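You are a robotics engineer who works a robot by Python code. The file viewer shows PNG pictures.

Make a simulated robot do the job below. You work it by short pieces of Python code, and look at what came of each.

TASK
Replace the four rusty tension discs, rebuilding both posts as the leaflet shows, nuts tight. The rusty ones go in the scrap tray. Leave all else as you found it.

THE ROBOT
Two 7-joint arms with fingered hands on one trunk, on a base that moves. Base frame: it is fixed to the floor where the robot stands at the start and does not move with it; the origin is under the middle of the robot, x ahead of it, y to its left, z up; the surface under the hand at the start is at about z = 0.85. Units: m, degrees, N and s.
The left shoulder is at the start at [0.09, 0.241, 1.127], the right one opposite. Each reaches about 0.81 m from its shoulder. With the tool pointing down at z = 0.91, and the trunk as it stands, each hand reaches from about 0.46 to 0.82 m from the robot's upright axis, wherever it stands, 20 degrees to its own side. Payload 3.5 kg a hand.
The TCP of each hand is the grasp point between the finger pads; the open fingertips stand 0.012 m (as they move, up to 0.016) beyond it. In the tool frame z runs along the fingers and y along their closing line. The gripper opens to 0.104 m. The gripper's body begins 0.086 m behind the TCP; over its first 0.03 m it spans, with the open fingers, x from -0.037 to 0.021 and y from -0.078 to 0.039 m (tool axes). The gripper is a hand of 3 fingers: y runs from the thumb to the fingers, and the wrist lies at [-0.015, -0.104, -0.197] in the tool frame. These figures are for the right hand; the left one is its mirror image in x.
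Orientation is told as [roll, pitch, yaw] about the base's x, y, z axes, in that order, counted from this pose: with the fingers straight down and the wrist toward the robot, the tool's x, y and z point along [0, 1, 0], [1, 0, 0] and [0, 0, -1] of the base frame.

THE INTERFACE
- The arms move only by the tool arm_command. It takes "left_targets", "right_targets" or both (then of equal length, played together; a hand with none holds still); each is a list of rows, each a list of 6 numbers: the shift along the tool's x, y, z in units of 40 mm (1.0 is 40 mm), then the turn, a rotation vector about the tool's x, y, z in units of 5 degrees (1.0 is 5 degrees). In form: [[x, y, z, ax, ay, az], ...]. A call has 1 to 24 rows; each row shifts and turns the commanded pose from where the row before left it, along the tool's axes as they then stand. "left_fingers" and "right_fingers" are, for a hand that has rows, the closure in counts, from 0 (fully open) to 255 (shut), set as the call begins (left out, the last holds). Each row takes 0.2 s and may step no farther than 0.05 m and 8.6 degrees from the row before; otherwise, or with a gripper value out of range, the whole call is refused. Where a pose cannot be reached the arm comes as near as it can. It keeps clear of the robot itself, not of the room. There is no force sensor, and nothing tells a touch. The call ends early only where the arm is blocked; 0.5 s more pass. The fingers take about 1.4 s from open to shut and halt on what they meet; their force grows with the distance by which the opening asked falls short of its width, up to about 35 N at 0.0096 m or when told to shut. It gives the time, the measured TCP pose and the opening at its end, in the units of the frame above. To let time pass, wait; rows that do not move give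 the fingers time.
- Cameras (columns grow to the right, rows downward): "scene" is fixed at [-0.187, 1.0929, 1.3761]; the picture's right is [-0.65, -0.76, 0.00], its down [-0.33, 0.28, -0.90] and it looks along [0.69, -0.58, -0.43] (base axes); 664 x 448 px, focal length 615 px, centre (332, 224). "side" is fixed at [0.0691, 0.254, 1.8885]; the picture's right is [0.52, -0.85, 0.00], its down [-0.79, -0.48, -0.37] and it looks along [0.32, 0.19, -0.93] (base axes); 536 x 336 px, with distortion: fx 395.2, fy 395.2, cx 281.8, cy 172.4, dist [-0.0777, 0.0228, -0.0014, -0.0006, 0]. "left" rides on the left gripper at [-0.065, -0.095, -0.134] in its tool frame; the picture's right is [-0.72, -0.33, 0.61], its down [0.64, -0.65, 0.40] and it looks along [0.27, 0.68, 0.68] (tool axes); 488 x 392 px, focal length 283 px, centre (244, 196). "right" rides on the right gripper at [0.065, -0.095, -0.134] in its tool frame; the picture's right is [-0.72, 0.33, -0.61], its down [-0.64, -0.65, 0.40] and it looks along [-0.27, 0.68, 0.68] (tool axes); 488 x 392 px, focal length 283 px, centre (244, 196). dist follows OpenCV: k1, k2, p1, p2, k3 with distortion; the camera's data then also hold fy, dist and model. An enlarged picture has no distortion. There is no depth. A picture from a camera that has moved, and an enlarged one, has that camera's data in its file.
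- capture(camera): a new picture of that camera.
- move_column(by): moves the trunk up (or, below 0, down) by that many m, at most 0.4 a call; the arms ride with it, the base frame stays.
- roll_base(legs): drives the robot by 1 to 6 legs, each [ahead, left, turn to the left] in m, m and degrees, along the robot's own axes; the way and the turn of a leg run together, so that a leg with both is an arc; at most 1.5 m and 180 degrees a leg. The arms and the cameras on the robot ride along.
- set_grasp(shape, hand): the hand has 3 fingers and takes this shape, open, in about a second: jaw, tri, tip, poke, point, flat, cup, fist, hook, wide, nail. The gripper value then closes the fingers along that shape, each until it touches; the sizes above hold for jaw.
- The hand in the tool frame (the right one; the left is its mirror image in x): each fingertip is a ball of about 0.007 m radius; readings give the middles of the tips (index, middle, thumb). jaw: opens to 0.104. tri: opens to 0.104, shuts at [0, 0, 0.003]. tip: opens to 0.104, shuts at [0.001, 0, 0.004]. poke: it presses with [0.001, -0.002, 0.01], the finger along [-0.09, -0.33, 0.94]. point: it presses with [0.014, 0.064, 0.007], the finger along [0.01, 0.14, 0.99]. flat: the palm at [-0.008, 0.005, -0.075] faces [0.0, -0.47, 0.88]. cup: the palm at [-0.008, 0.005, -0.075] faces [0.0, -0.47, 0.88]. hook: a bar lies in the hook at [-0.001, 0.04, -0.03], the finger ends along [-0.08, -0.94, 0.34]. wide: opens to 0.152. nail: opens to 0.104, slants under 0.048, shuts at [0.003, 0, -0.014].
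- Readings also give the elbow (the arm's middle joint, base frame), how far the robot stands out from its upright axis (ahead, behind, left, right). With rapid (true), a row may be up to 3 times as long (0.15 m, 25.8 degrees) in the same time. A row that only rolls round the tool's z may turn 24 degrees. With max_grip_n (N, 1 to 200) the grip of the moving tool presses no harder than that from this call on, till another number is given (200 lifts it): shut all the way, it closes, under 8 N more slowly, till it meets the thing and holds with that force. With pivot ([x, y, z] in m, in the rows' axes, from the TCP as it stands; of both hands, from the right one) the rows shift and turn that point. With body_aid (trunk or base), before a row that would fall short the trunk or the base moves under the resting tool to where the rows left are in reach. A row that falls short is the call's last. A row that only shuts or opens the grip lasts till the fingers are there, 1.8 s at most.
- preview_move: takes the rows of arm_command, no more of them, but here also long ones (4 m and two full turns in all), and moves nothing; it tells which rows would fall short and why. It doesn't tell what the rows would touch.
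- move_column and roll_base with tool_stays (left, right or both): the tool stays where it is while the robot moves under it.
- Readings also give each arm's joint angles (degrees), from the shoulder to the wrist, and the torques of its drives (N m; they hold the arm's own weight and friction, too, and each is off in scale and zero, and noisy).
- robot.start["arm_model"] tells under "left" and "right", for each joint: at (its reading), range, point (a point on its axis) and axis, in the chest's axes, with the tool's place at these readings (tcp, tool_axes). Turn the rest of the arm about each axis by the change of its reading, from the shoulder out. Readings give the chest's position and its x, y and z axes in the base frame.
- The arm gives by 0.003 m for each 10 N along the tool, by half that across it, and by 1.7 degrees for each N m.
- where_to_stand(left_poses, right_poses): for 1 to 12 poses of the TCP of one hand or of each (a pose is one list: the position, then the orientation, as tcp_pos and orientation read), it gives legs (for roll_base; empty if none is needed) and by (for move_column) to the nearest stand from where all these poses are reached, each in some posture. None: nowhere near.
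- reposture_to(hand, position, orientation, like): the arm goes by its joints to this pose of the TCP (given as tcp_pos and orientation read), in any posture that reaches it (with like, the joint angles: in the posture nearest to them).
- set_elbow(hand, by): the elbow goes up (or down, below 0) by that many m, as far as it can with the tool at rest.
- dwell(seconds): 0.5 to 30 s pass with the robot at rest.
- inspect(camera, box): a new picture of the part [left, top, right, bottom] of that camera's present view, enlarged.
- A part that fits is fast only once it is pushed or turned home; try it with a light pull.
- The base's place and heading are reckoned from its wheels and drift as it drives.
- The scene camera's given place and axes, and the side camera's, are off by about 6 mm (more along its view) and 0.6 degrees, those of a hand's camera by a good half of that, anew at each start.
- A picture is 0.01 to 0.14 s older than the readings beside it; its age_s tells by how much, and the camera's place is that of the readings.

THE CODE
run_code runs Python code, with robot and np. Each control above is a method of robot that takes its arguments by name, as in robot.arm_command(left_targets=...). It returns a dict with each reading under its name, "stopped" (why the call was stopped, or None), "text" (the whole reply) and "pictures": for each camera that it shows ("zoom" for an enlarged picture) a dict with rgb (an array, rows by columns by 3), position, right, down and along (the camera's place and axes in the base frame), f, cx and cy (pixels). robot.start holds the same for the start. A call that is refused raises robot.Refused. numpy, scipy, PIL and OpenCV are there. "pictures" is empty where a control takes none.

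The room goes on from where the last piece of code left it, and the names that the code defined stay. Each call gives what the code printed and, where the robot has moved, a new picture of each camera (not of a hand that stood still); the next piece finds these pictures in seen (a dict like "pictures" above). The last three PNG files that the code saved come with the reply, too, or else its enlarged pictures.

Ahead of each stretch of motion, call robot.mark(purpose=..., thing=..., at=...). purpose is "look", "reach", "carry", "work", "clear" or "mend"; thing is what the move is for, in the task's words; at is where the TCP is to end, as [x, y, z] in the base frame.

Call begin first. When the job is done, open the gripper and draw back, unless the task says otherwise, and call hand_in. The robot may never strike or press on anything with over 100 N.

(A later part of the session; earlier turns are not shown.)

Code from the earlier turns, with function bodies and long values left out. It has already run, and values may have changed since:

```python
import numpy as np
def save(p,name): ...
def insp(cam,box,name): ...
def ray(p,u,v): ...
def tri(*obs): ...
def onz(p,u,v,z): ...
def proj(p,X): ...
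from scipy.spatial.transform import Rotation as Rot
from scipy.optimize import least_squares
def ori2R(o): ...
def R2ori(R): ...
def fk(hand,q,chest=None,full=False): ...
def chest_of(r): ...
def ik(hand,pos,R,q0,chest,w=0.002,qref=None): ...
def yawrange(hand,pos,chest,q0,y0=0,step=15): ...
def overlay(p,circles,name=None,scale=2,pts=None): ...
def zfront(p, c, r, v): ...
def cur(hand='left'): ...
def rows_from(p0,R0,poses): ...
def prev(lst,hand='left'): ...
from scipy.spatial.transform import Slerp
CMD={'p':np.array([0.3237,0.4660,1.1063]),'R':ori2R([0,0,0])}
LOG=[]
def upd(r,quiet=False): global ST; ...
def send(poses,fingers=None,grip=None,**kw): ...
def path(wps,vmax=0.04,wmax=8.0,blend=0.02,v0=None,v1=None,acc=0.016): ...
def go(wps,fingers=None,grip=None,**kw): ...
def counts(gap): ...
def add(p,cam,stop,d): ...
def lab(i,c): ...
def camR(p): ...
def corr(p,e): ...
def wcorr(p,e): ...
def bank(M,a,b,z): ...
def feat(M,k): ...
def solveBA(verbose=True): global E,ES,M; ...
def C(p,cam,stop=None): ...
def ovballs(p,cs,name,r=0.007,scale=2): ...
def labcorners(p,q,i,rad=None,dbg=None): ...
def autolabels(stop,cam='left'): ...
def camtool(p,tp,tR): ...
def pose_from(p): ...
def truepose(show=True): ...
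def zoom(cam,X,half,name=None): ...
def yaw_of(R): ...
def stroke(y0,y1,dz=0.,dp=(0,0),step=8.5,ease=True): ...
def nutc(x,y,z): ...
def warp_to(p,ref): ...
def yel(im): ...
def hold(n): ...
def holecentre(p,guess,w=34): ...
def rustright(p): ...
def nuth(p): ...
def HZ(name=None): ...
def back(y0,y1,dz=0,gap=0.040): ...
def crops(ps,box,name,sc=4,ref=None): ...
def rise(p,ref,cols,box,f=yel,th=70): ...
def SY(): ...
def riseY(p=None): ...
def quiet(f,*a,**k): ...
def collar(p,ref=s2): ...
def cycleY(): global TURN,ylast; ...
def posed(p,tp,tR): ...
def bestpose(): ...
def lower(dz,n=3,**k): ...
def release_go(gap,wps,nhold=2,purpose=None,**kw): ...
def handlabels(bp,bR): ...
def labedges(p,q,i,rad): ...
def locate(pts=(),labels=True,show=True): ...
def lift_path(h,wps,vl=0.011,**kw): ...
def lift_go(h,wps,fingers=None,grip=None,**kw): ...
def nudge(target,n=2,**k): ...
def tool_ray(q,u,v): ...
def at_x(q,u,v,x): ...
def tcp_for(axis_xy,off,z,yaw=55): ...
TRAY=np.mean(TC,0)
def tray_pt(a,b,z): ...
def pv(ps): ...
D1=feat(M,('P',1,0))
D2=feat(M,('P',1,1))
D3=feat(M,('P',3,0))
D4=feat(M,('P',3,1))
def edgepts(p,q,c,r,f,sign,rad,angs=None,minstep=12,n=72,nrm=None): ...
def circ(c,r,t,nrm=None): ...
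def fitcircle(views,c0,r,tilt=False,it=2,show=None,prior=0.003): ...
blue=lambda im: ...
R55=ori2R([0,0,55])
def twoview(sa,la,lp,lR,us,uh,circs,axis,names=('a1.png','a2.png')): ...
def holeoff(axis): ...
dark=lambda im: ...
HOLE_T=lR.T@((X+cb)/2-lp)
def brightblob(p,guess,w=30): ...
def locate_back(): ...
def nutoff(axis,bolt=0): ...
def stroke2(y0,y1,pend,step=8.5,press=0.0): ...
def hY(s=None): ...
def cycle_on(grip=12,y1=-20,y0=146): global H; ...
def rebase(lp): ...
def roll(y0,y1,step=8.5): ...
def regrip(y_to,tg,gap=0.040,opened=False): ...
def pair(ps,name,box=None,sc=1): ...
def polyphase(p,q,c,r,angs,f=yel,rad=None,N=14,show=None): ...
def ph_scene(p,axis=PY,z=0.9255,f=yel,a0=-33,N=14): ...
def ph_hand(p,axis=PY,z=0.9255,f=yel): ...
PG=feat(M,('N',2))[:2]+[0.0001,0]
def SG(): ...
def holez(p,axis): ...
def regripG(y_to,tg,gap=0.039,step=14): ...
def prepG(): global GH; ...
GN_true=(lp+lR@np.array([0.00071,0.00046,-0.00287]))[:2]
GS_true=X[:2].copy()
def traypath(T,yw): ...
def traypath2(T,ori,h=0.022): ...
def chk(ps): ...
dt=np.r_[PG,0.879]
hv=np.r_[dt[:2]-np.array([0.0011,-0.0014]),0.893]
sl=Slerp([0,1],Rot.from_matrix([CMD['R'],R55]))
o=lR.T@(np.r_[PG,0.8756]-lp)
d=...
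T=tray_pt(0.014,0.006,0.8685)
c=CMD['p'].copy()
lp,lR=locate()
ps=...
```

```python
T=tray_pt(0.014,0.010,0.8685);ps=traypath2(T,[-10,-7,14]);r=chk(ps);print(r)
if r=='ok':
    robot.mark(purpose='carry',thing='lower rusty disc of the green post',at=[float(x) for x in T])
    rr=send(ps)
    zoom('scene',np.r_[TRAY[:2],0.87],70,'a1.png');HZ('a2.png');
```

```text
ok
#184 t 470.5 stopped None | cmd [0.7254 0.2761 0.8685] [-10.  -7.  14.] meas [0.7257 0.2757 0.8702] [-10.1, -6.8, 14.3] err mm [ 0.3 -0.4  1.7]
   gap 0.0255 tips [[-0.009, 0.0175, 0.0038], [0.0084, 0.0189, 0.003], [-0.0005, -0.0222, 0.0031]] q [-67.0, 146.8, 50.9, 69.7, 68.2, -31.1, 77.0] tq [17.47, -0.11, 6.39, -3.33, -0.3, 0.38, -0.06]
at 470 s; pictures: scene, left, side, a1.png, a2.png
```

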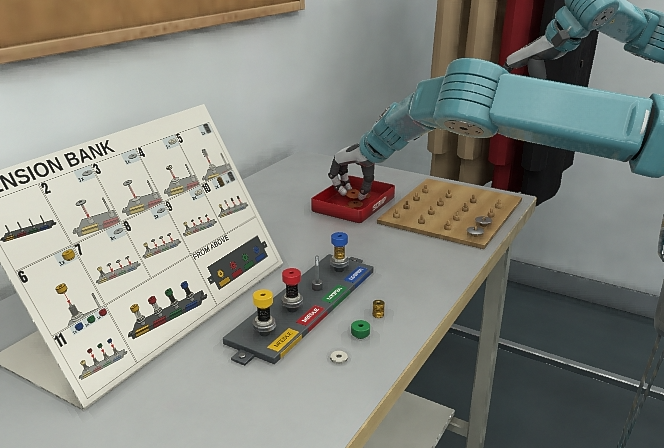

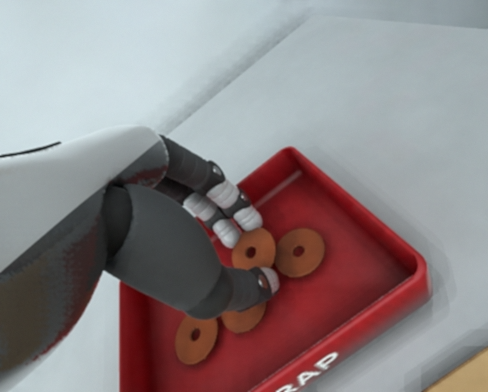

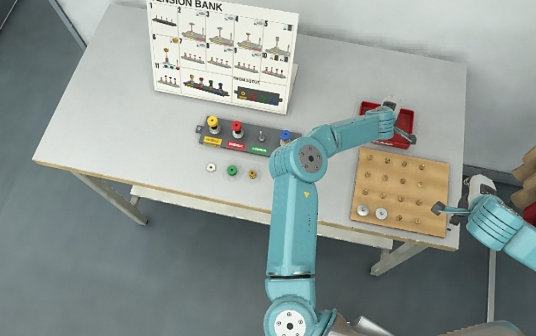

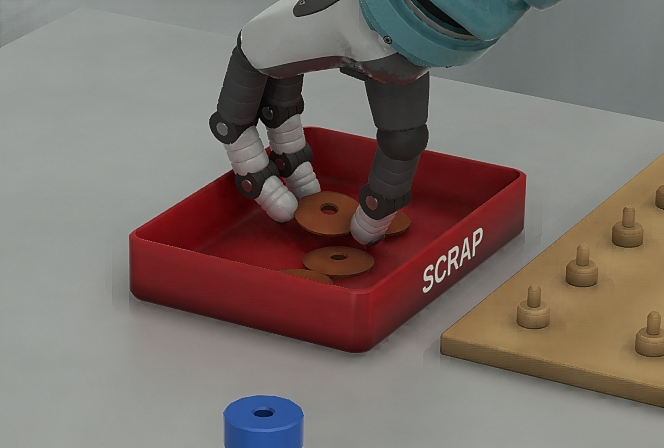

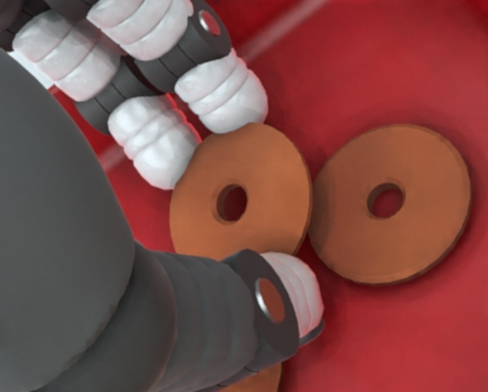

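```python
robot.mark(purpose='clear',thing='lower rusty disc of the green post',at=[float(x) for x in CMD['p']])
send(hold(2),fingers=counts(0.038))
HZ('a2.png')
for i in range(62,80):print(i,LOG[i]['t'],np.round(LOG[i]['cp'],4),round(yaw_of(LOG[i]['cR']),1),LOG[i]['gap'],np.round(LOG[i]['loc'][0],4) if 'loc' in LOG[i] else None,LOG[i]['q'])
print(D1,D2,D3,D4)
mid=(np.r_[D3[:2],0.87]+np.r_[D4[:2],0.87])/2
zs=zoom('scene',mid,40,'a1.png');zd=zoom('side',mid,35,'a3.png')
```

```text
#185 t 472.1 stopped None | cmd [0.7254 0.2761 0.8685] [-10.  -7.  14.] meas [0.7257 0.2757 0.8706] [-10.1, -6.8, 14.3] err mm [ 0.3 -0.4  2.1]
   gap 0.0376 tips [[-0.0082, 0.0258, 0.0032], [0.0091, 0.0268, 0.0038], [-0.0003, -0.0275, 0.0032]] q [-66.9, 146.8, 50.9, 69.8, 68.2, -31.2, 77.0] tq [16.84, -0.07, 6.23, -3.5, -0.38, 0.36, -0.09]
62 160.4 [0.7011 0.2908 0.868 ] 8.0 0.0384 None [-66.5 147.1  53.7  67.6  80.1 -40.8  54.9]
63 162.8 [0.5428 0.258  0.892 ] 18.0 0.0389 None [-50.9 132.9  47.6 117.2  56.5 -62.5  98.9]
64 164.1 [0.5421 0.2577 0.8729] 18.0 0.0389 None [-53.5 133.6  46.9 116.7  53.5 -61.6 101.4]
65 165.6 [0.5417 0.2581 0.8716] 18.0 0.0269 None [-53.6 133.7  46.9 116.7  53.3 -61.6 101.5]
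66 170.1 [0.431  0.7038 0.9274] 55.0 0.0278 [0.4318 0.7039 0.9297] [-24.4  81.9  44.7  83.7  56.9 -70.8  45.7]
67 170.8 [0.4313 0.7022 0.9244] 55.0 0.0269 [0.4318 0.7015 0.9269] [-24.5  81.6  44.4  84.4  56.5 -70.8  46.3]
68 172.0 [0.4316 0.7025 0.9134] 55.0 0.0278 [0.4323 0.7025 0.9149] [-24.9  81.6  42.6  83.9  56.5 -68.6  47.2]
69 173.7 [0.4313 0.7022 0.8769] 55.0 0.0278 [0.432  0.7013 0.8782] [-26.1  81.4  36.9  83.5  55.7 -62.6  50.8]
70 175.0 [0.4313 0.7022 0.8769] 55.0 0.0387 None [-26.1  81.4  36.9  83.6  55.7 -62.6  50.8]
71 179.8 [0.559  0.2108 0.8751] 18.0 0.0392 None [-54.5 143.8  49.1 112.   57.5 -62.8 105.3]
72 180.3 [0.5582 0.212  0.8731] 18.0 0.0392 None [-54.7 143.5  48.9 112.1  57.1 -62.7 105.4]
73 181.7 [0.5582 0.212  0.8727] 18.0 0.0285 None [-54.8 143.6  48.9 112.1  57.  -62.6 105.5]
74 186.4 [0.4317 0.7027 0.9278] 55.0 0.0272 [0.4325 0.7008 0.9305] [-18.8  81.3  39.6  84.1  55.6 -71.7  45.9]
75 187.2 [0.4311 0.7036 0.9258] 55.0 0.0272 [0.432  0.7022 0.9278] [-18.8  81.1  39.3  83.9  55.6 -71.3  45.8]
76 188.5 [0.431  0.7038 0.9148] 55.0 0.0272 [0.4323 0.7025 0.9179] [-19.1  80.9  37.9  83.7  55.4 -69.6  46.6]
77 190.0 [0.4307 0.7038 0.8824] 55.0 0.0277 [0.432  0.7032 0.886 ] [-19.9  80.7  32.9  82.9  54.9 -64.3  49.2]
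78 191.5 [0.4307 0.7038 0.8824] 55.0 0.0391 None [-19.9  80.7  32.9  82.9  54.9 -64.3  49.2]
79 194.1 [0.311  0.711  0.8939] 55.0 0.0395 None [-24.9  55.4  63.4  98.6  45.9 -80.9  28.5]
[0.5433 0.2575 0.8764] [0.5604 0.2104 0.8764] [0.4417 0.2207 0.8764] [0.4588 0.1736 0.8764]
at 472 s; pictures: scene, left, side, a2.png, a1.png, a3.png
```

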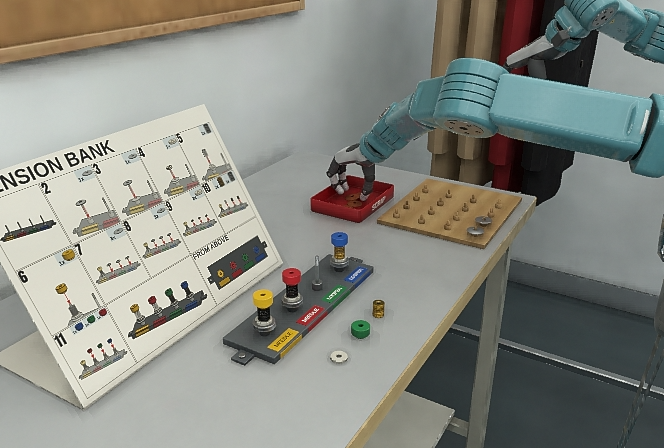

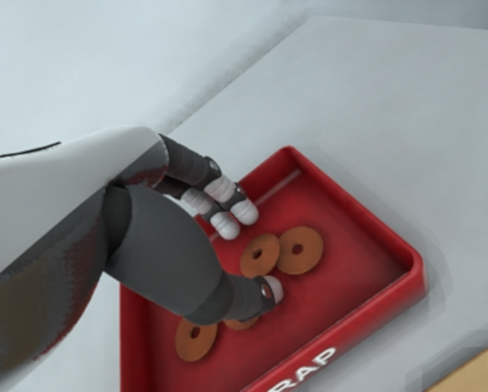

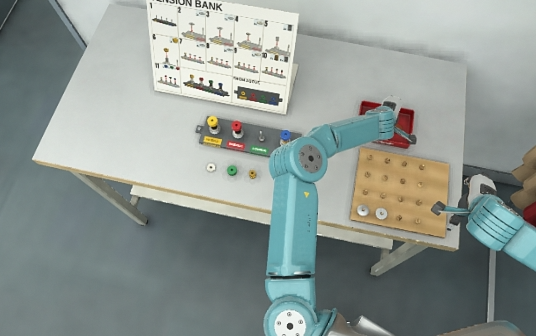

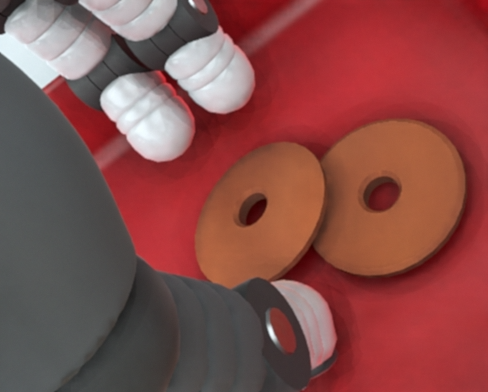

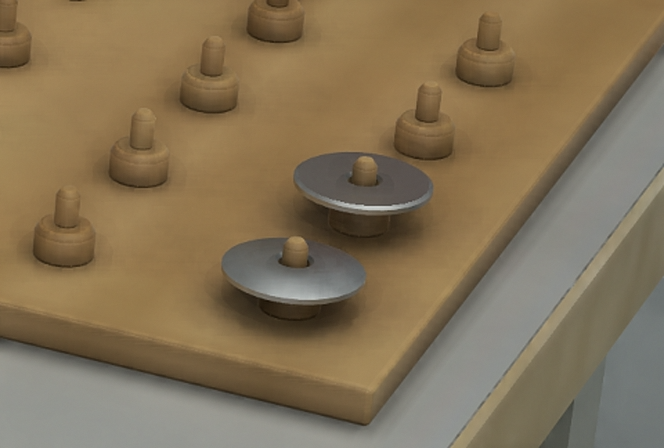

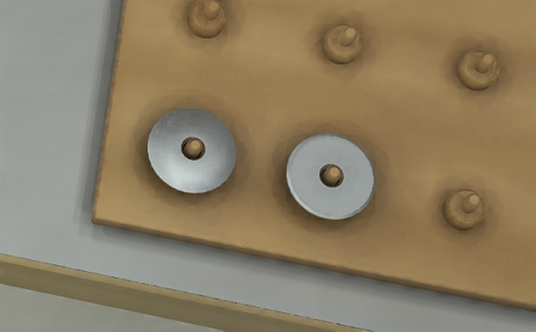

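```python
qs=C(zs,'scene');qd=C(zd,'side')
for nm,us,ud,z,D in (('D3',(294.5,269.5),(191.5,150.5),0.8695,D3),('D4',(363,181),(330.5,176.5),0.872,D4)):
    X,e=tri((qs,*us),(qd,*ud));print(nm,X,e,onz(qs,*us,z)-D,onz(qd,*ud,z)-D)
c=CMD['p'].copy()
def topeg(D,yw,z=0.890):
    hv=np.r_[D[:2]+np.array([-0.0002,0.001])-np.array([0.0012,-0.0003]),z];sl=Slerp([0,1],Rot.from_matrix([CMD['R'],ori2R([0,0,yw])]))
    return path([(c+np.array([-0.008,0.004,0.040]),CMD['R'],0.012),(np.r_[c[:2]+(hv[:2]-c[:2])*0.45,0.925],sl(0.6).as_matrix(),0.05),(np.r_[hv[:2],0.912],yw,0.02),(hv,yw)],vmax=0.04)
for yw in (18,10,0,-10):
    ps=topeg(D3,yw,0.8715);print(yw,len(ps),pv(ps))
```

```text
D3 [0.4419 0.2205 0.8693] [0.0003101035136883944, 0.0003101035136885545] [-0.0005  0.0002 -0.0069] [ 0.0004 -0.     -0.0069]
D4 [0.4591 0.1733 0.8711] [0.00012921177088460987, 0.0001292117708847657] [-0.001   0.0015 -0.0044] [ 0.0001 -0.0001 -0.0044]
18 12 every row is in reach
10 12 every row is in reach
0 12 every row is in reach
-10 12 every row is in reach
at 472 s; pictures: scene, side
```

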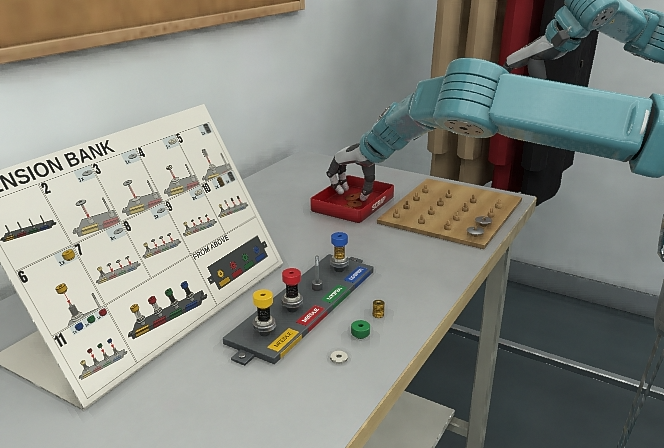

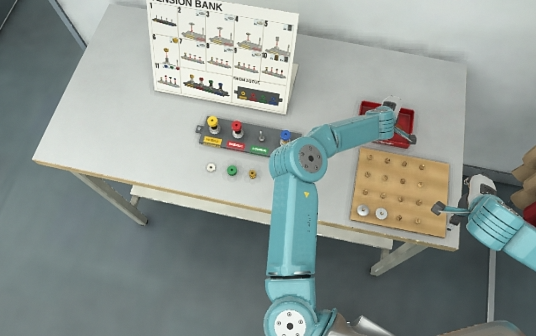

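```python
D3t=np.array([0.4417,0.2212,0.869])
robot.mark(purpose='reach',thing='new disc, dome up',at=[float(x) for x in np.r_[D3t[:2],0.8728]])
ps=topeg(D3,8,0.886);send(ps,fingers=counts(0.040))
bp,bR=bestpose();print(bp,R2ori(bR))
sa=zoom('scene',np.r_[D3[:2],0.878],40,'a1.png');la=HZ('a2.png')
full=robot.capture(camera='left')['pictures']['left']
pegs=[feat(M,('P',i,j)) for i in range(4) for j in range(4)]
overlay(posed(full,bp,bR),[(*D3t,0.015),(*D4[:2],0.8715,0.015)],'a3.png',pts=pegs);
```

```text
#186 t 474.9 stopped None | cmd [0.4403 0.222  0.886 ] [0. 0. 8.] meas [0.4423 0.2201 0.8895] [-0.1, 0.2, 8.2] err mm [ 2.  -1.9  3.5]
   gap 0.0392 tips [[-0.0089, 0.0268, 0.0035], [0.0091, 0.0268, 0.0038], [-0.0001, -0.028, 0.0028]] q [-44.9, 129.8, 43.1, 141.0, 48.0, -68.0, 108.6] tq [10.22, 1.36, 5.76, -1.02, -0.47, -0.02, -0.12]
[0.442  0.2205 0.8883] [-0.0891  0.1644  8.1773]
at 475 s; pictures: scene, left, side, a1.png, a2.png, a3.png
```

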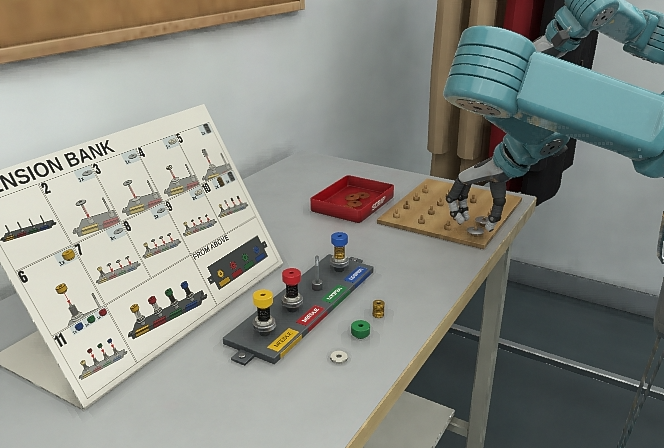

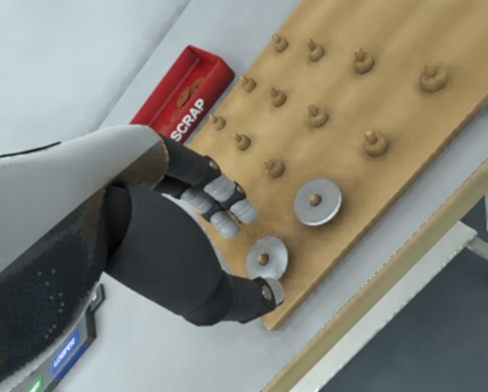

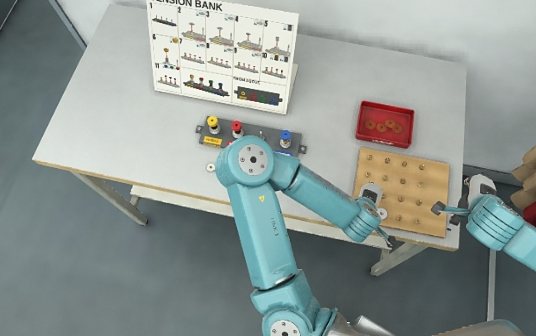

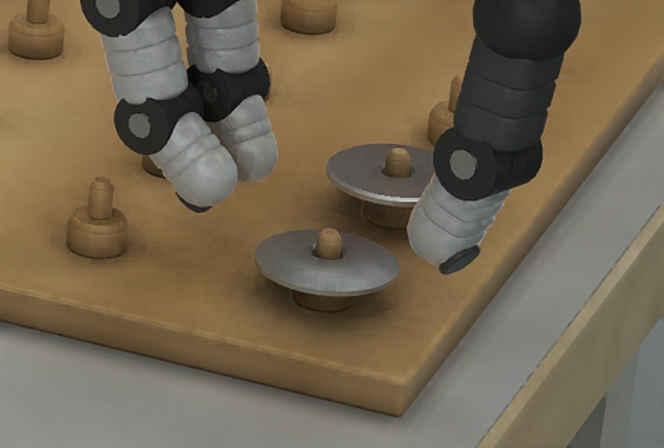

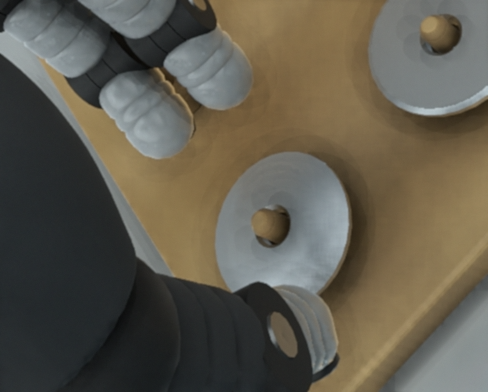

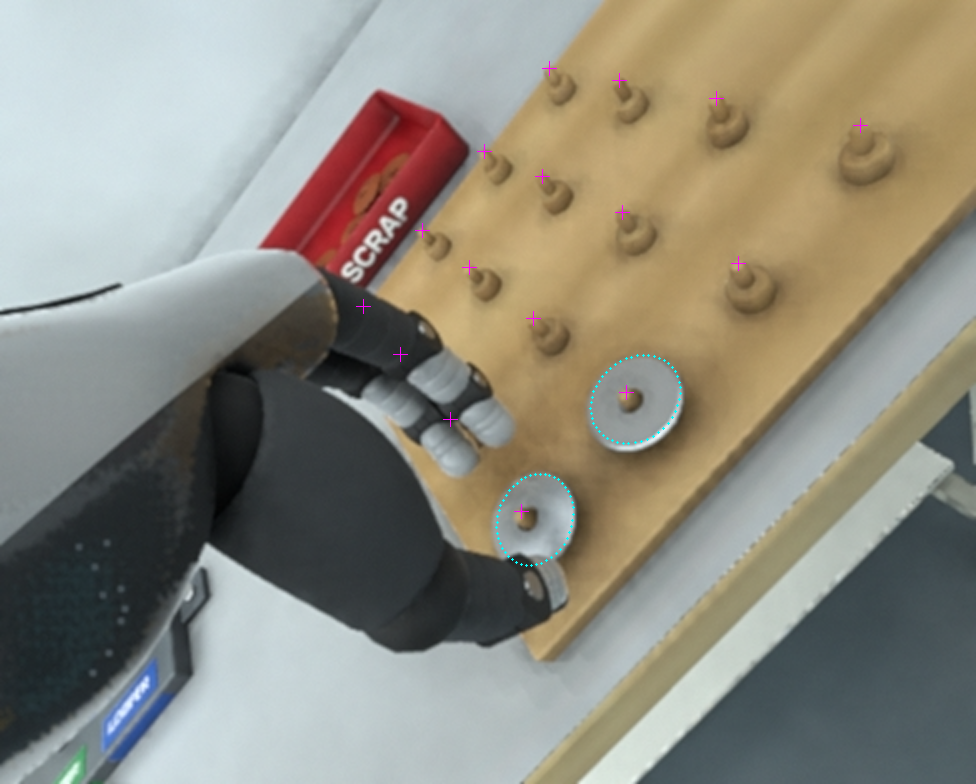

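```python
def rimfit(q,uv,r=0.015,z=None,c0=None):
    def f(x):
        zz=x[2] if z is None else z
        return [ (np.linalg.norm(onz(q,u,v,zz)[:2]-x[:2])-r)*1000 for u,v in uv]
    s=least_squares(f,c0 if z is None else c0[:2],x_scale=0.001);return s.x,np.round(s.fun,2)
qh=posed(la,bp,bR)
uv=[(215.5,240),(222,203),(250,167),(295,151.5),(330,166),(351,215),(345,255),(222,275)]
print(rimfit(qh,uv,z=0.8693,c0=D3t),rimfit(qh,uv,c0=D3t))
tips=[bp+bR@np.array(t) for t in ([-0.0088,0.0268,0.0038],[0.0088,0.0268,0.0038],[-0.0002,-0.0277,0.003])]
ovballs(C(sa,'scene'),tips,'a1.png')
# same check for the first peg pick-up
print(LOG[64]['p'],LOG[64].get('tp'),LOG[65]['p'],LOG[65].get('tp'),LOG[73]['p'],LOG[73].get('tp'),LOG[-1]['p'],LOG[-1].get('tp'))
```

```text
(array([0.4418, 0.2214]), array([1.18, 1.24, 0.51, 0.31, 0.8 , 1.48, 1.89, 1.5 ])) (array([0.4342, 0.2152, 0.8817]), array([-0.09,  0.34, -0.01, -0.19, -0.03,  0.05,  0.08, -0.17]))
[0.5449 0.258  0.8738] [0.5438 0.2594 0.8741] [0.543  0.2581 0.8735] None [0.5596 0.2112 0.8746] None [0.4423 0.2201 0.8895] [0.4424 0.2202 0.8878]
at 475 s; pictures: a1.png
```

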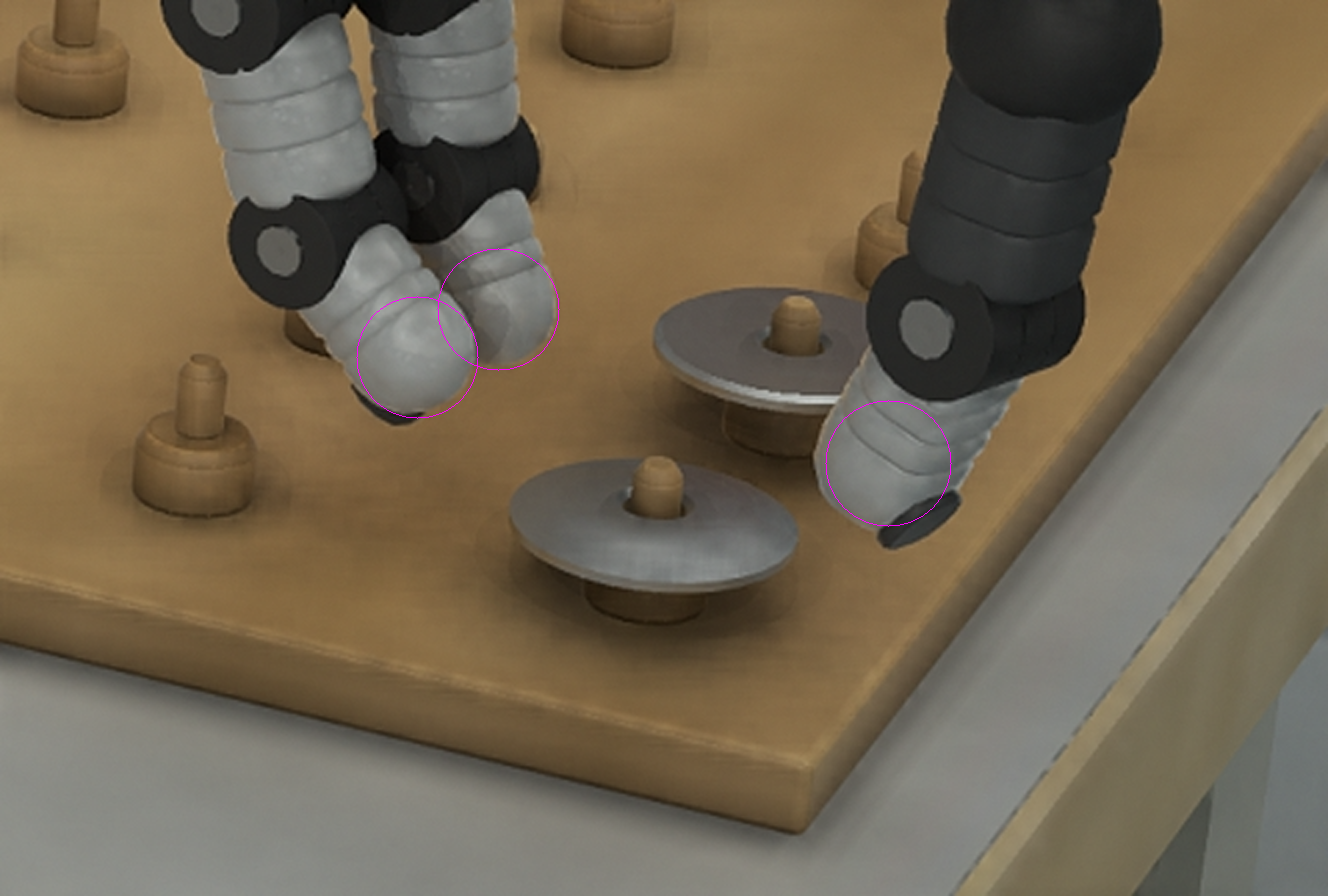

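```python
d=np.array([-0.0004,0.0006,-0.0148])
send([(CMD['p']+d*u,CMD['R']) for u in (0.45,0.85,1)])
bp,bR=bestpose();print(bp,R2ori(bR))
sa=zoom('scene',np.r_[D3[:2],0.878],40);la=HZ('a2.png')
tips=[bp+bR@np.array(t) for t in ([-0.0088,0.0268,0.0038],[0.0088,0.0268,0.0038],[-0.0002,-0.0277,0.003])]
ovballs(C(sa,'scene'),tips,'a1.png')
overlay(posed(la,bp,bR),[(0.4418,0.2214,0.8693,0.016)],'a2.png');
```

```text
#187 t 475.8 stopped None | cmd [0.4399 0.2226 0.8712] [0. 0. 8.] meas [0.4426 0.2221 0.8729] [-0.1, 0.2, 8.2] err mm [ 2.7 -0.5  1.7]
   gap 0.0392 tips [[-0.0089, 0.0268, 0.0035], [0.0091, 0.0268, 0.0038], [-0.0001, -0.028, 0.0028]] q [-47.7, 130.2, 42.1, 140.6, 44.3, -67.9, 110.5] tq [9.79, 1.25, 5.75, -0.4, -0.61, -0.17, -0.06]
[0.4416 0.2219 0.8727] [-0.0713  0.2197  8.2115]
at 476 s; pictures: scene, left, side, a1.png, a2.png
```

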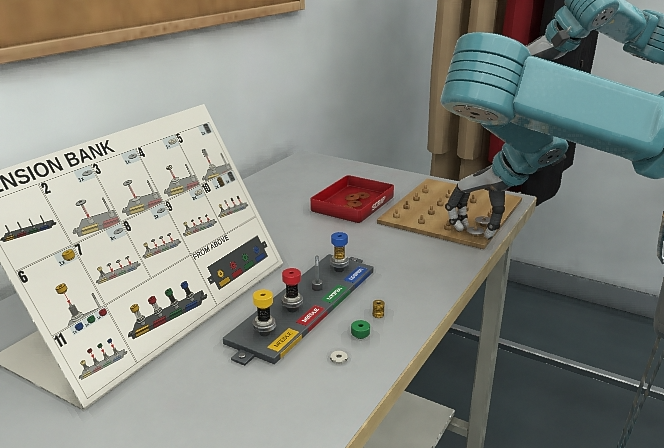

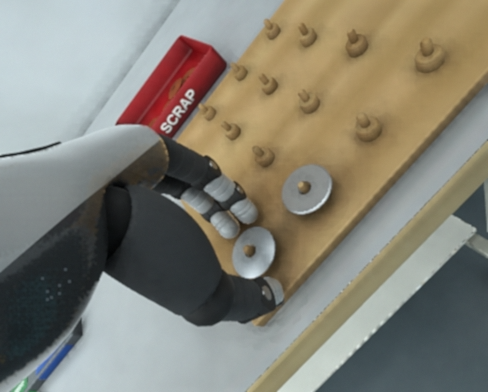

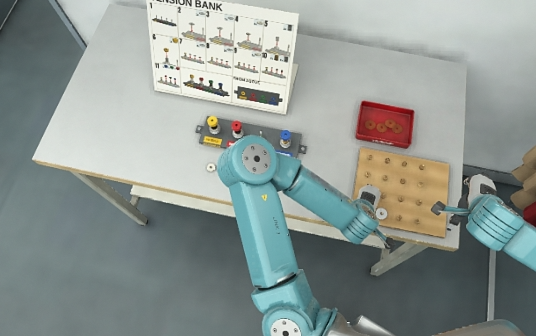

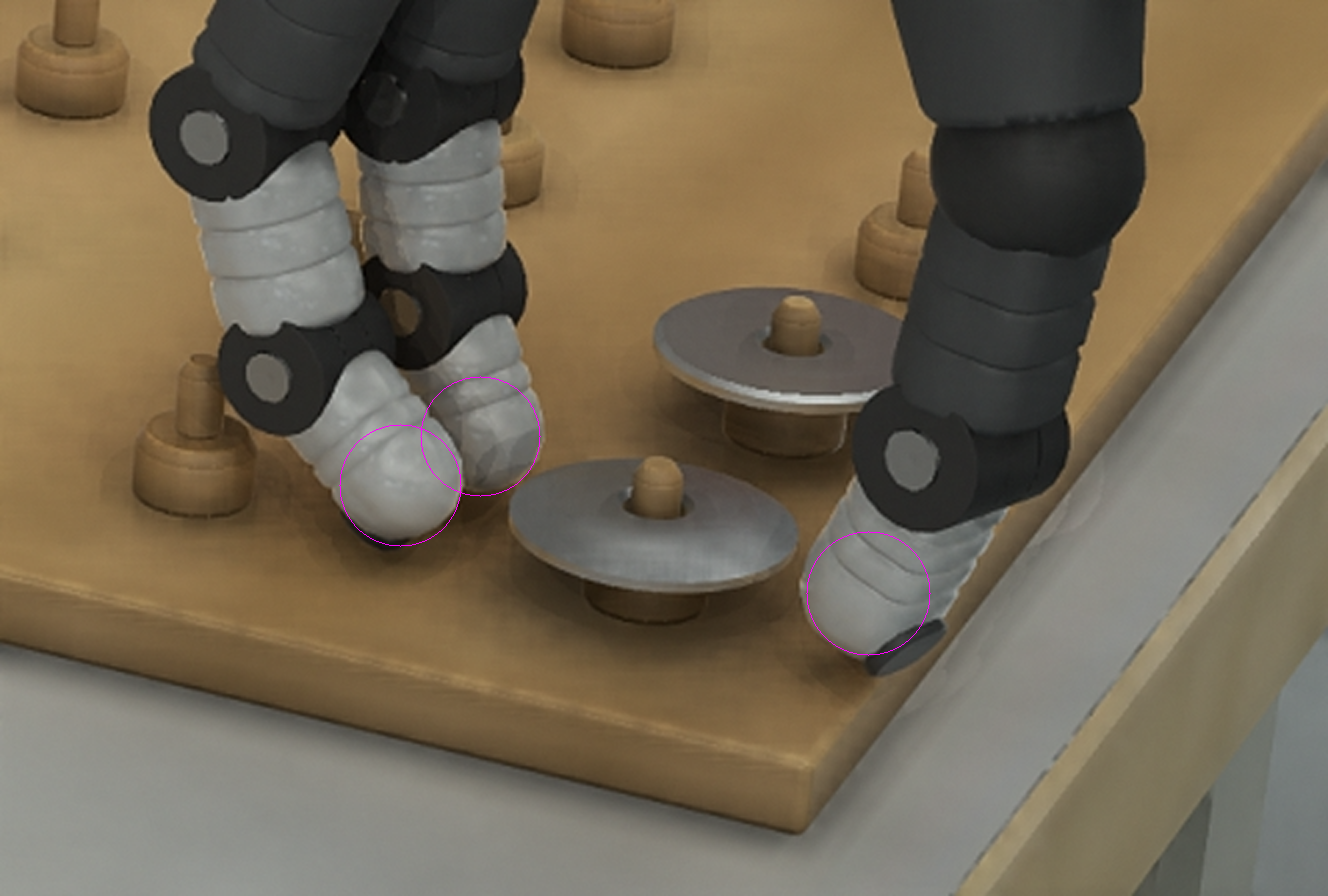

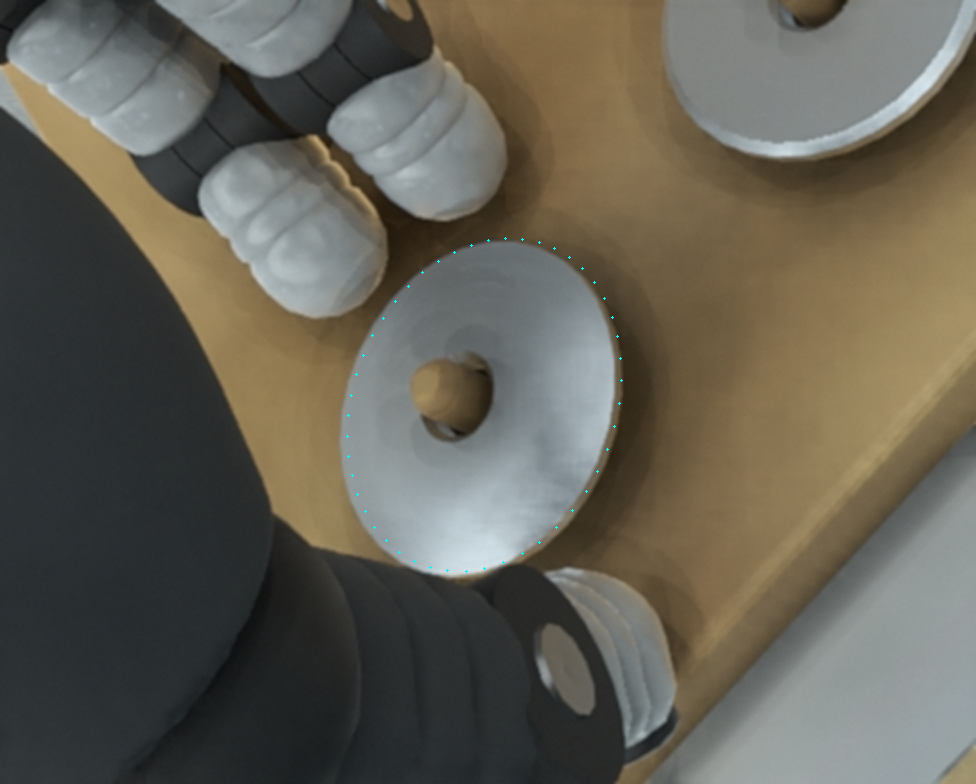

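```python
send(hold(3),fingers=counts(0.025),grip=6)
la=HZ('a2.png');sa=zoom('scene',np.r_[D3[:2],0.878],40,'a1.png')
def topost(z,yw0):
    c=CMD['p'].copy();hv=np.r_[tcp_for(PG,HOLE_T[:2],z)]-np.array([0.0008,-0.0010,0.002])
    return hv,lift_path(0.016,[(np.r_[c[:2]+(hv[:2]-c[:2])*0.42,0.962],yw0+(55-yw0)*0.5,0.05),(np.r_[hv[:2],0.964],55,0.02),(hv,55)],vmax=0.04)
hv,ps=topost(0.9295,8);print(len(ps),chk(ps))
for p,R in ps: print(np.round(p,4),round(yaw_of(R),1))
```

```text
#188 t 477.1 stopped None | cmd [0.4399 0.2226 0.8712] [0. 0. 8.] meas [0.4427 0.222  0.8732] [-0.1, 0.2, 8.2] err mm [ 2.8 -0.6  2. ]
   gap 0.0268 tips [[-0.0084, 0.0186, 0.0039], [0.0084, 0.02, 0.0044], [-0.0001, -0.022, 0.003]] q [-47.7, 130.1, 42.1, 140.6, 44.3, -67.9, 110.4] tq [9.47, 1.42, 5.65, -0.13, -0.56, -0.13, -0.08]
16 ok
[0.4399 0.2226 0.8742] 8.0
[0.4399 0.2226 0.8812] 8.0
[0.4399 0.2226 0.8872] 8.0
[0.4417 0.2384 0.8953] 10.5
[0.4448 0.2669 0.9099] 15.1
[0.4484 0.3007 0.9271] 20.5
[0.4521 0.3345 0.9441] 26.0
[0.456  0.3702 0.9565] 31.2
[0.46   0.4076 0.9621] 36.0
[0.4641 0.4454 0.9628] 40.4
[0.4683 0.4832 0.9631] 44.8
[0.4724 0.521  0.9635] 49.2
[0.476  0.5541 0.9637] 53.2
[0.4777 0.5703 0.9507] 55.0
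[0.4778 0.5707 0.9348] 55.0
[0.4778 0.5707 0.9275] 55.0
at 477 s; pictures: scene, left, side, a2.png, a1.png
```

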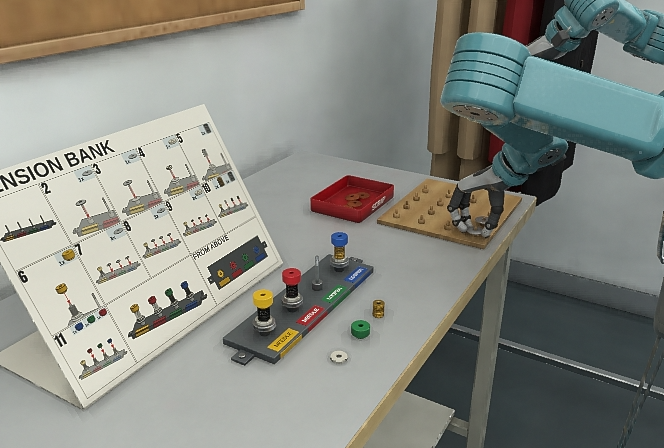

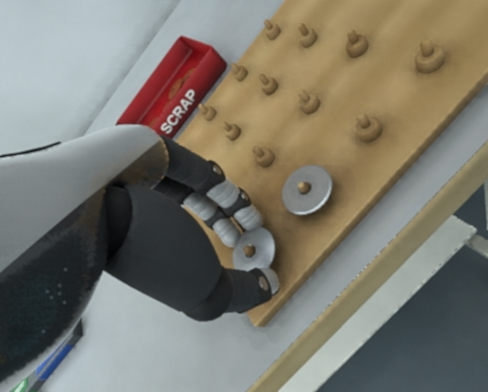

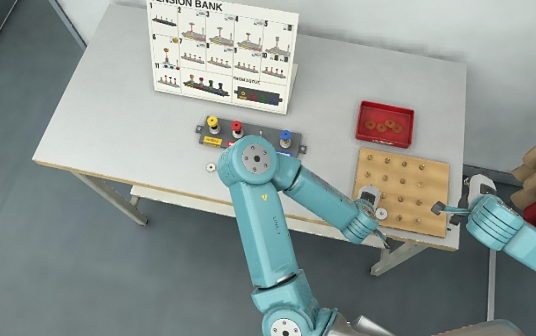

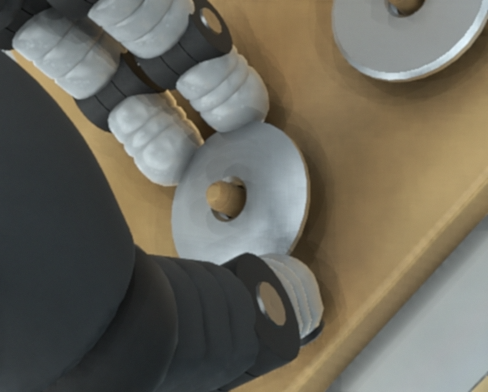

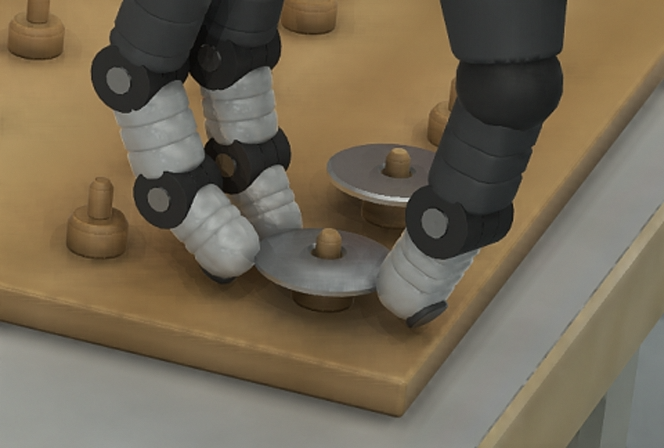

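```python
robot.mark(purpose='carry',thing='new disc, dome up',at=[float(x) for x in np.r_[PG,0.8786]])
send(ps)
lp,lR=locate()
sa=zoom('scene',np.r_[PG,0.918],40,'a1.png');la=HZ('a2.png')
```

```text
#189 t 480.7 stopped None | cmd [0.4778 0.5707 0.9275] [ 0.  0. 55.] meas [0.4785 0.5709 0.9297] [-0.2, 0.0, 55.3] err mm [0.7 0.2 2.2]
   gap 0.0225 tips [[-0.0084, 0.0186, 0.0039], [0.0093, 0.0191, 0.004], [-0.0004, -0.0197, 0.003]] q [-22.8, 93.9, 31.7, 103.5, 56.7, -75.9, 76.5] tq [7.05, 8.14, 7.63, -0.66, -0.62, 0.3, -0.05]
   located [0.4795 0.5701 0.9295] [-0.25  0.05 55.21] sd mm [0.1  0.06 0.15] edges 12 rms 0.31 loc-cmd mm [ 1.71 -0.61  2.01]
at 481 s; pictures: scene, left, side, a1.png, a2.png
```

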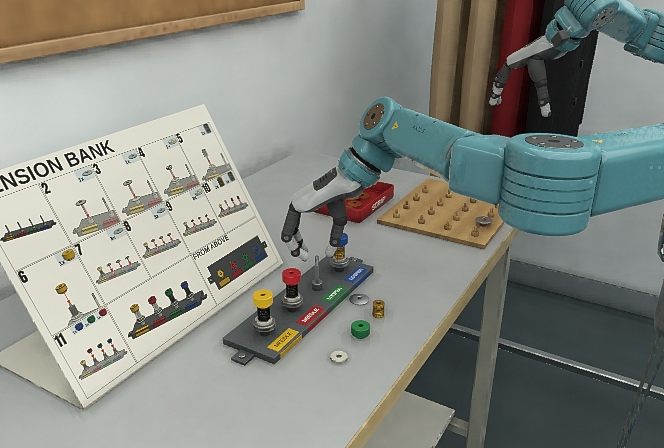

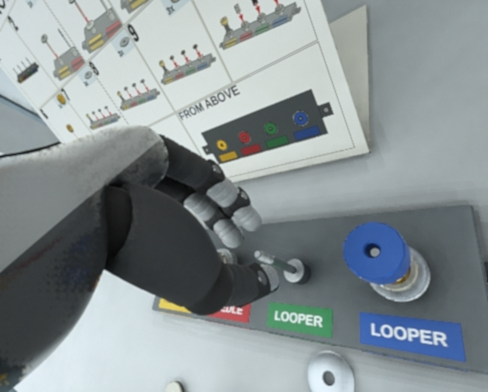

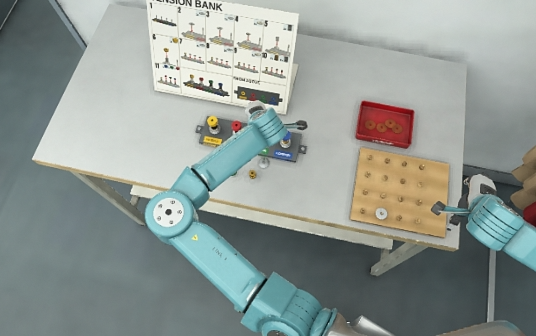

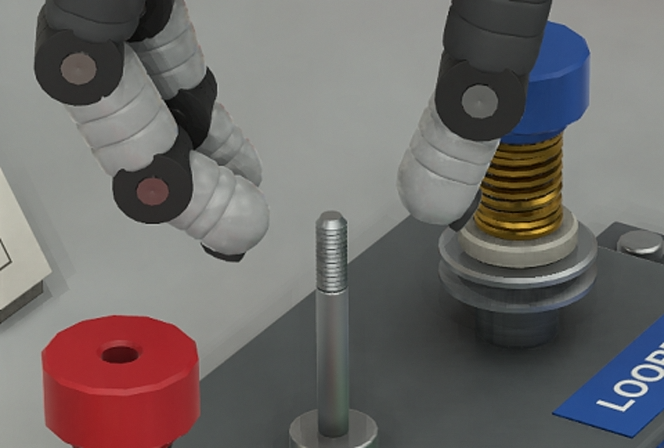

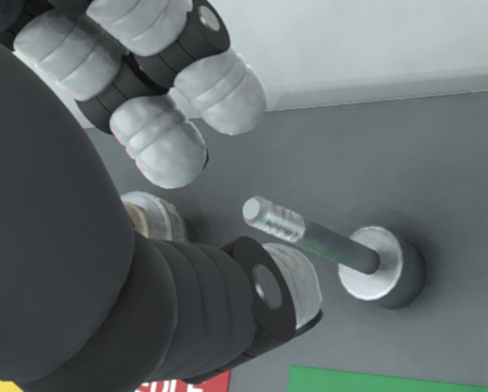

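```python
sc=robot.capture(camera='scene')['pictures']['scene'];Xd=onz(C(sc,'scene'),360,299,0.852);print(Xd)
sa=zoom('scene',Xd,40,'a1.png')
la=robot.inspect(camera='left',box=[270,312,390,392])['pictures']['zoom'];save(la,'a2.png')
sd=zoom('side',Xd,35,'a3.png')
```

```text
[0.4236 0.5288 0.852 ]
at 481 s; pictures: a1.png, a2.png, a3.png
```

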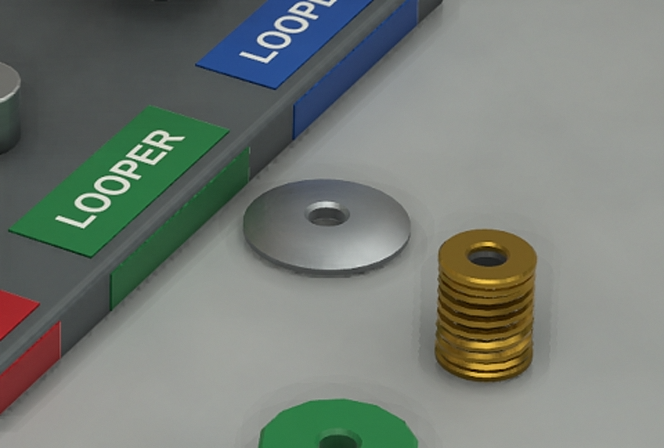

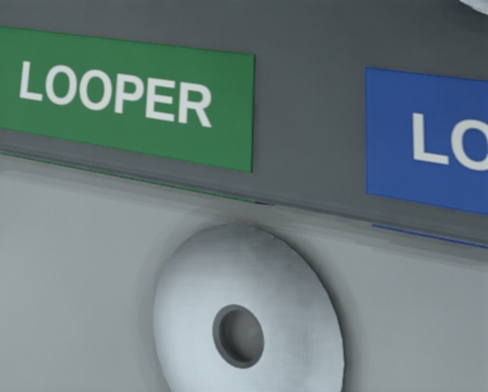

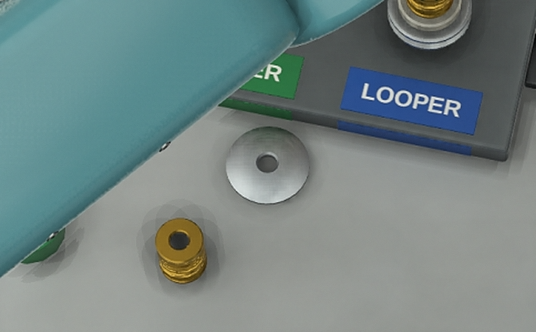

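```python
X=twoview(sa,la,lp,lR,(327,212),(238,335.5),[(0,0.0043),(-0.003,0.016)],PG,names=('a1.png','a2.png'))
DF=X.copy()
c_,s_=np.cos(M['h']),np.sin(M['h'])
def ab(P): d=np.array(P[:2])-[M['x'],M['y']];return np.round([d@[s_,-c_],d@[c_,s_]],4)
print('disc',ab(DF),'spring',ab(GS_true),'nut',ab(GN_true),'plate edge',ab(onz(C(sa,'scene'),250,147,0.8603)),ab(onz(C(sa,'scene'),250,190,0.8503)))
print('side',onz(C(sd,'side'),267,162.5,0.854),'spring now',onz(C(sa,'scene'),487.5,253,0.8719),GS_true)
print(np.degrees(M['h']))
for i,l in enumerate(LOG):
    if l['tips'][2][2]<-0.005: print(i,l['gap'],np.round(l['tips']*1000,1).tolist())
```

```text
centre [0.4249 0.529  0.8542] miss mm 0.01 tool [ 21.69 -64.84  75.31] off axis mm [-54.23 -41.6 ]
disc [ 0.1616 -0.0649] spring [ 0.1391 -0.1097] nut [ 0.0798 -0.1109] plate edge [ 0.1659 -0.0456] [ 0.1664 -0.0455]
side [0.4246 0.5294 0.854 ] spring now [0.3753 0.5352 0.8719] [0.3751 0.5353]
19.421370770888462
43 0.0347 [[-1.8, 24.3, -14.0], [9.6, -2.8, -46.8], [-1.9, -24.9, -15.4]]
44 0.0341 [[-1.8, 24.3, -14.0], [8.6, -4.6, -47.0], [-1.9, -24.9, -15.4]]
45 0.017 [[-3.9, 15.9, -12.7], [8.7, -2.9, -50.9], [-1.9, -18.3, -15.1]]
46 0.017 [[-3.9, 15.9, -12.7], [9.6, -3.1, -56.8], [-2.4, -18.4, -14.8]]
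47 0.017 [[-3.9, 15.9, -12.7], [9.6, -3.1, -56.8], [-2.4, -18.4, -14.8]]
48 0.017 [[-3.9, 15.9, -12.7], [9.6, -3.1, -56.8], [-2.4, -18.4, -14.8]]
49 0.0336 [[-2.3, 23.9, -13.4], [8.9, -4.1, -48.5], [-0.9, -24.6, -14.9]]
50 0.0336 [[-2.3, 23.9, -13.4], [8.9, -4.1, -48.5], [-0.9, -24.6, -14.9]]
81 0.034 [[-1.9, 24.4, -13.6], [8.5, -4.0, -46.9], [-1.0, -24.8, -15.4]]
82 0.0169 [[-3.0, 15.4, -13.3], [8.7, -4.2, -55.1], [-2.9, -18.4, -15.1]]
83 0.0168 [[-3.0, 15.4, -13.3], [8.5, -3.0, -57.4], [-2.9, -17.9, -14.4]]
84 0.0168 [[-3.0, 15.4, -13.3], [8.5, -3.0, -57.4], [-3.3, -17.0, -16.1]]
85 0.0168 [[-3.0, 15.4, -13.3], [8.5, -3.0, -57.4], [-3.3, -17.0, -16.1]]
86 0.0163 [[-3.5, 16.0, -13.4], [8.5, -3.0, -57.4], [-3.4, -18.3, -14.0]]
87 0.0345 [[-2.1, 23.5, -14.8], [9.2, -3.6, -47.7], [-2.0, -25.1, -14.4]]
88 0.0346 [[-2.1, 23.5, -14.8], [9.2, -3.6, -47.7], [-2.0, -25.1, -14.4]]
165 0.0345 [[-2.1, 22.6, -13.8], [8.9, -3.4, -48.1], [-1.6, -26.7, -15.1]]
166 0.0345 [[-1.7, 24.0, -14.6], [8.9, -3.4, -48.1], [-2.7, -24.1, -14.3]]
167 0.0176 [[-3.1, 15.5, -14.1], [8.4, -4.2, -49.4], [-3.0, -17.5, -15.3]]
168 0.0166 [[-3.3, 15.6, -12.6], [8.4, -2.8, -56.9], [-1.2, -18.1, -14.4]]
169 0.0167 [[-3.3, 15.6, -12.6], [8.4, -2.8, -56.9], [-1.2, -18.1, -14.4]]
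170 0.0167 [[-3.3, 15.6, -12.6], [8.4, -2.8, -56.9], [-1.2, -18.1, -14.4]]
171 0.0344 [[-2.0, 23.3, -13.9], [9.1, -4.1, -47.8], [-1.2, -24.6, -14.5]]
172 0.0344 [[-2.0, 23.3, -13.9], [9.1, -4.0, -46.8], [-1.2, -24.6, -14.5]]
at 481 s; pictures: a1.png, a2.png
```

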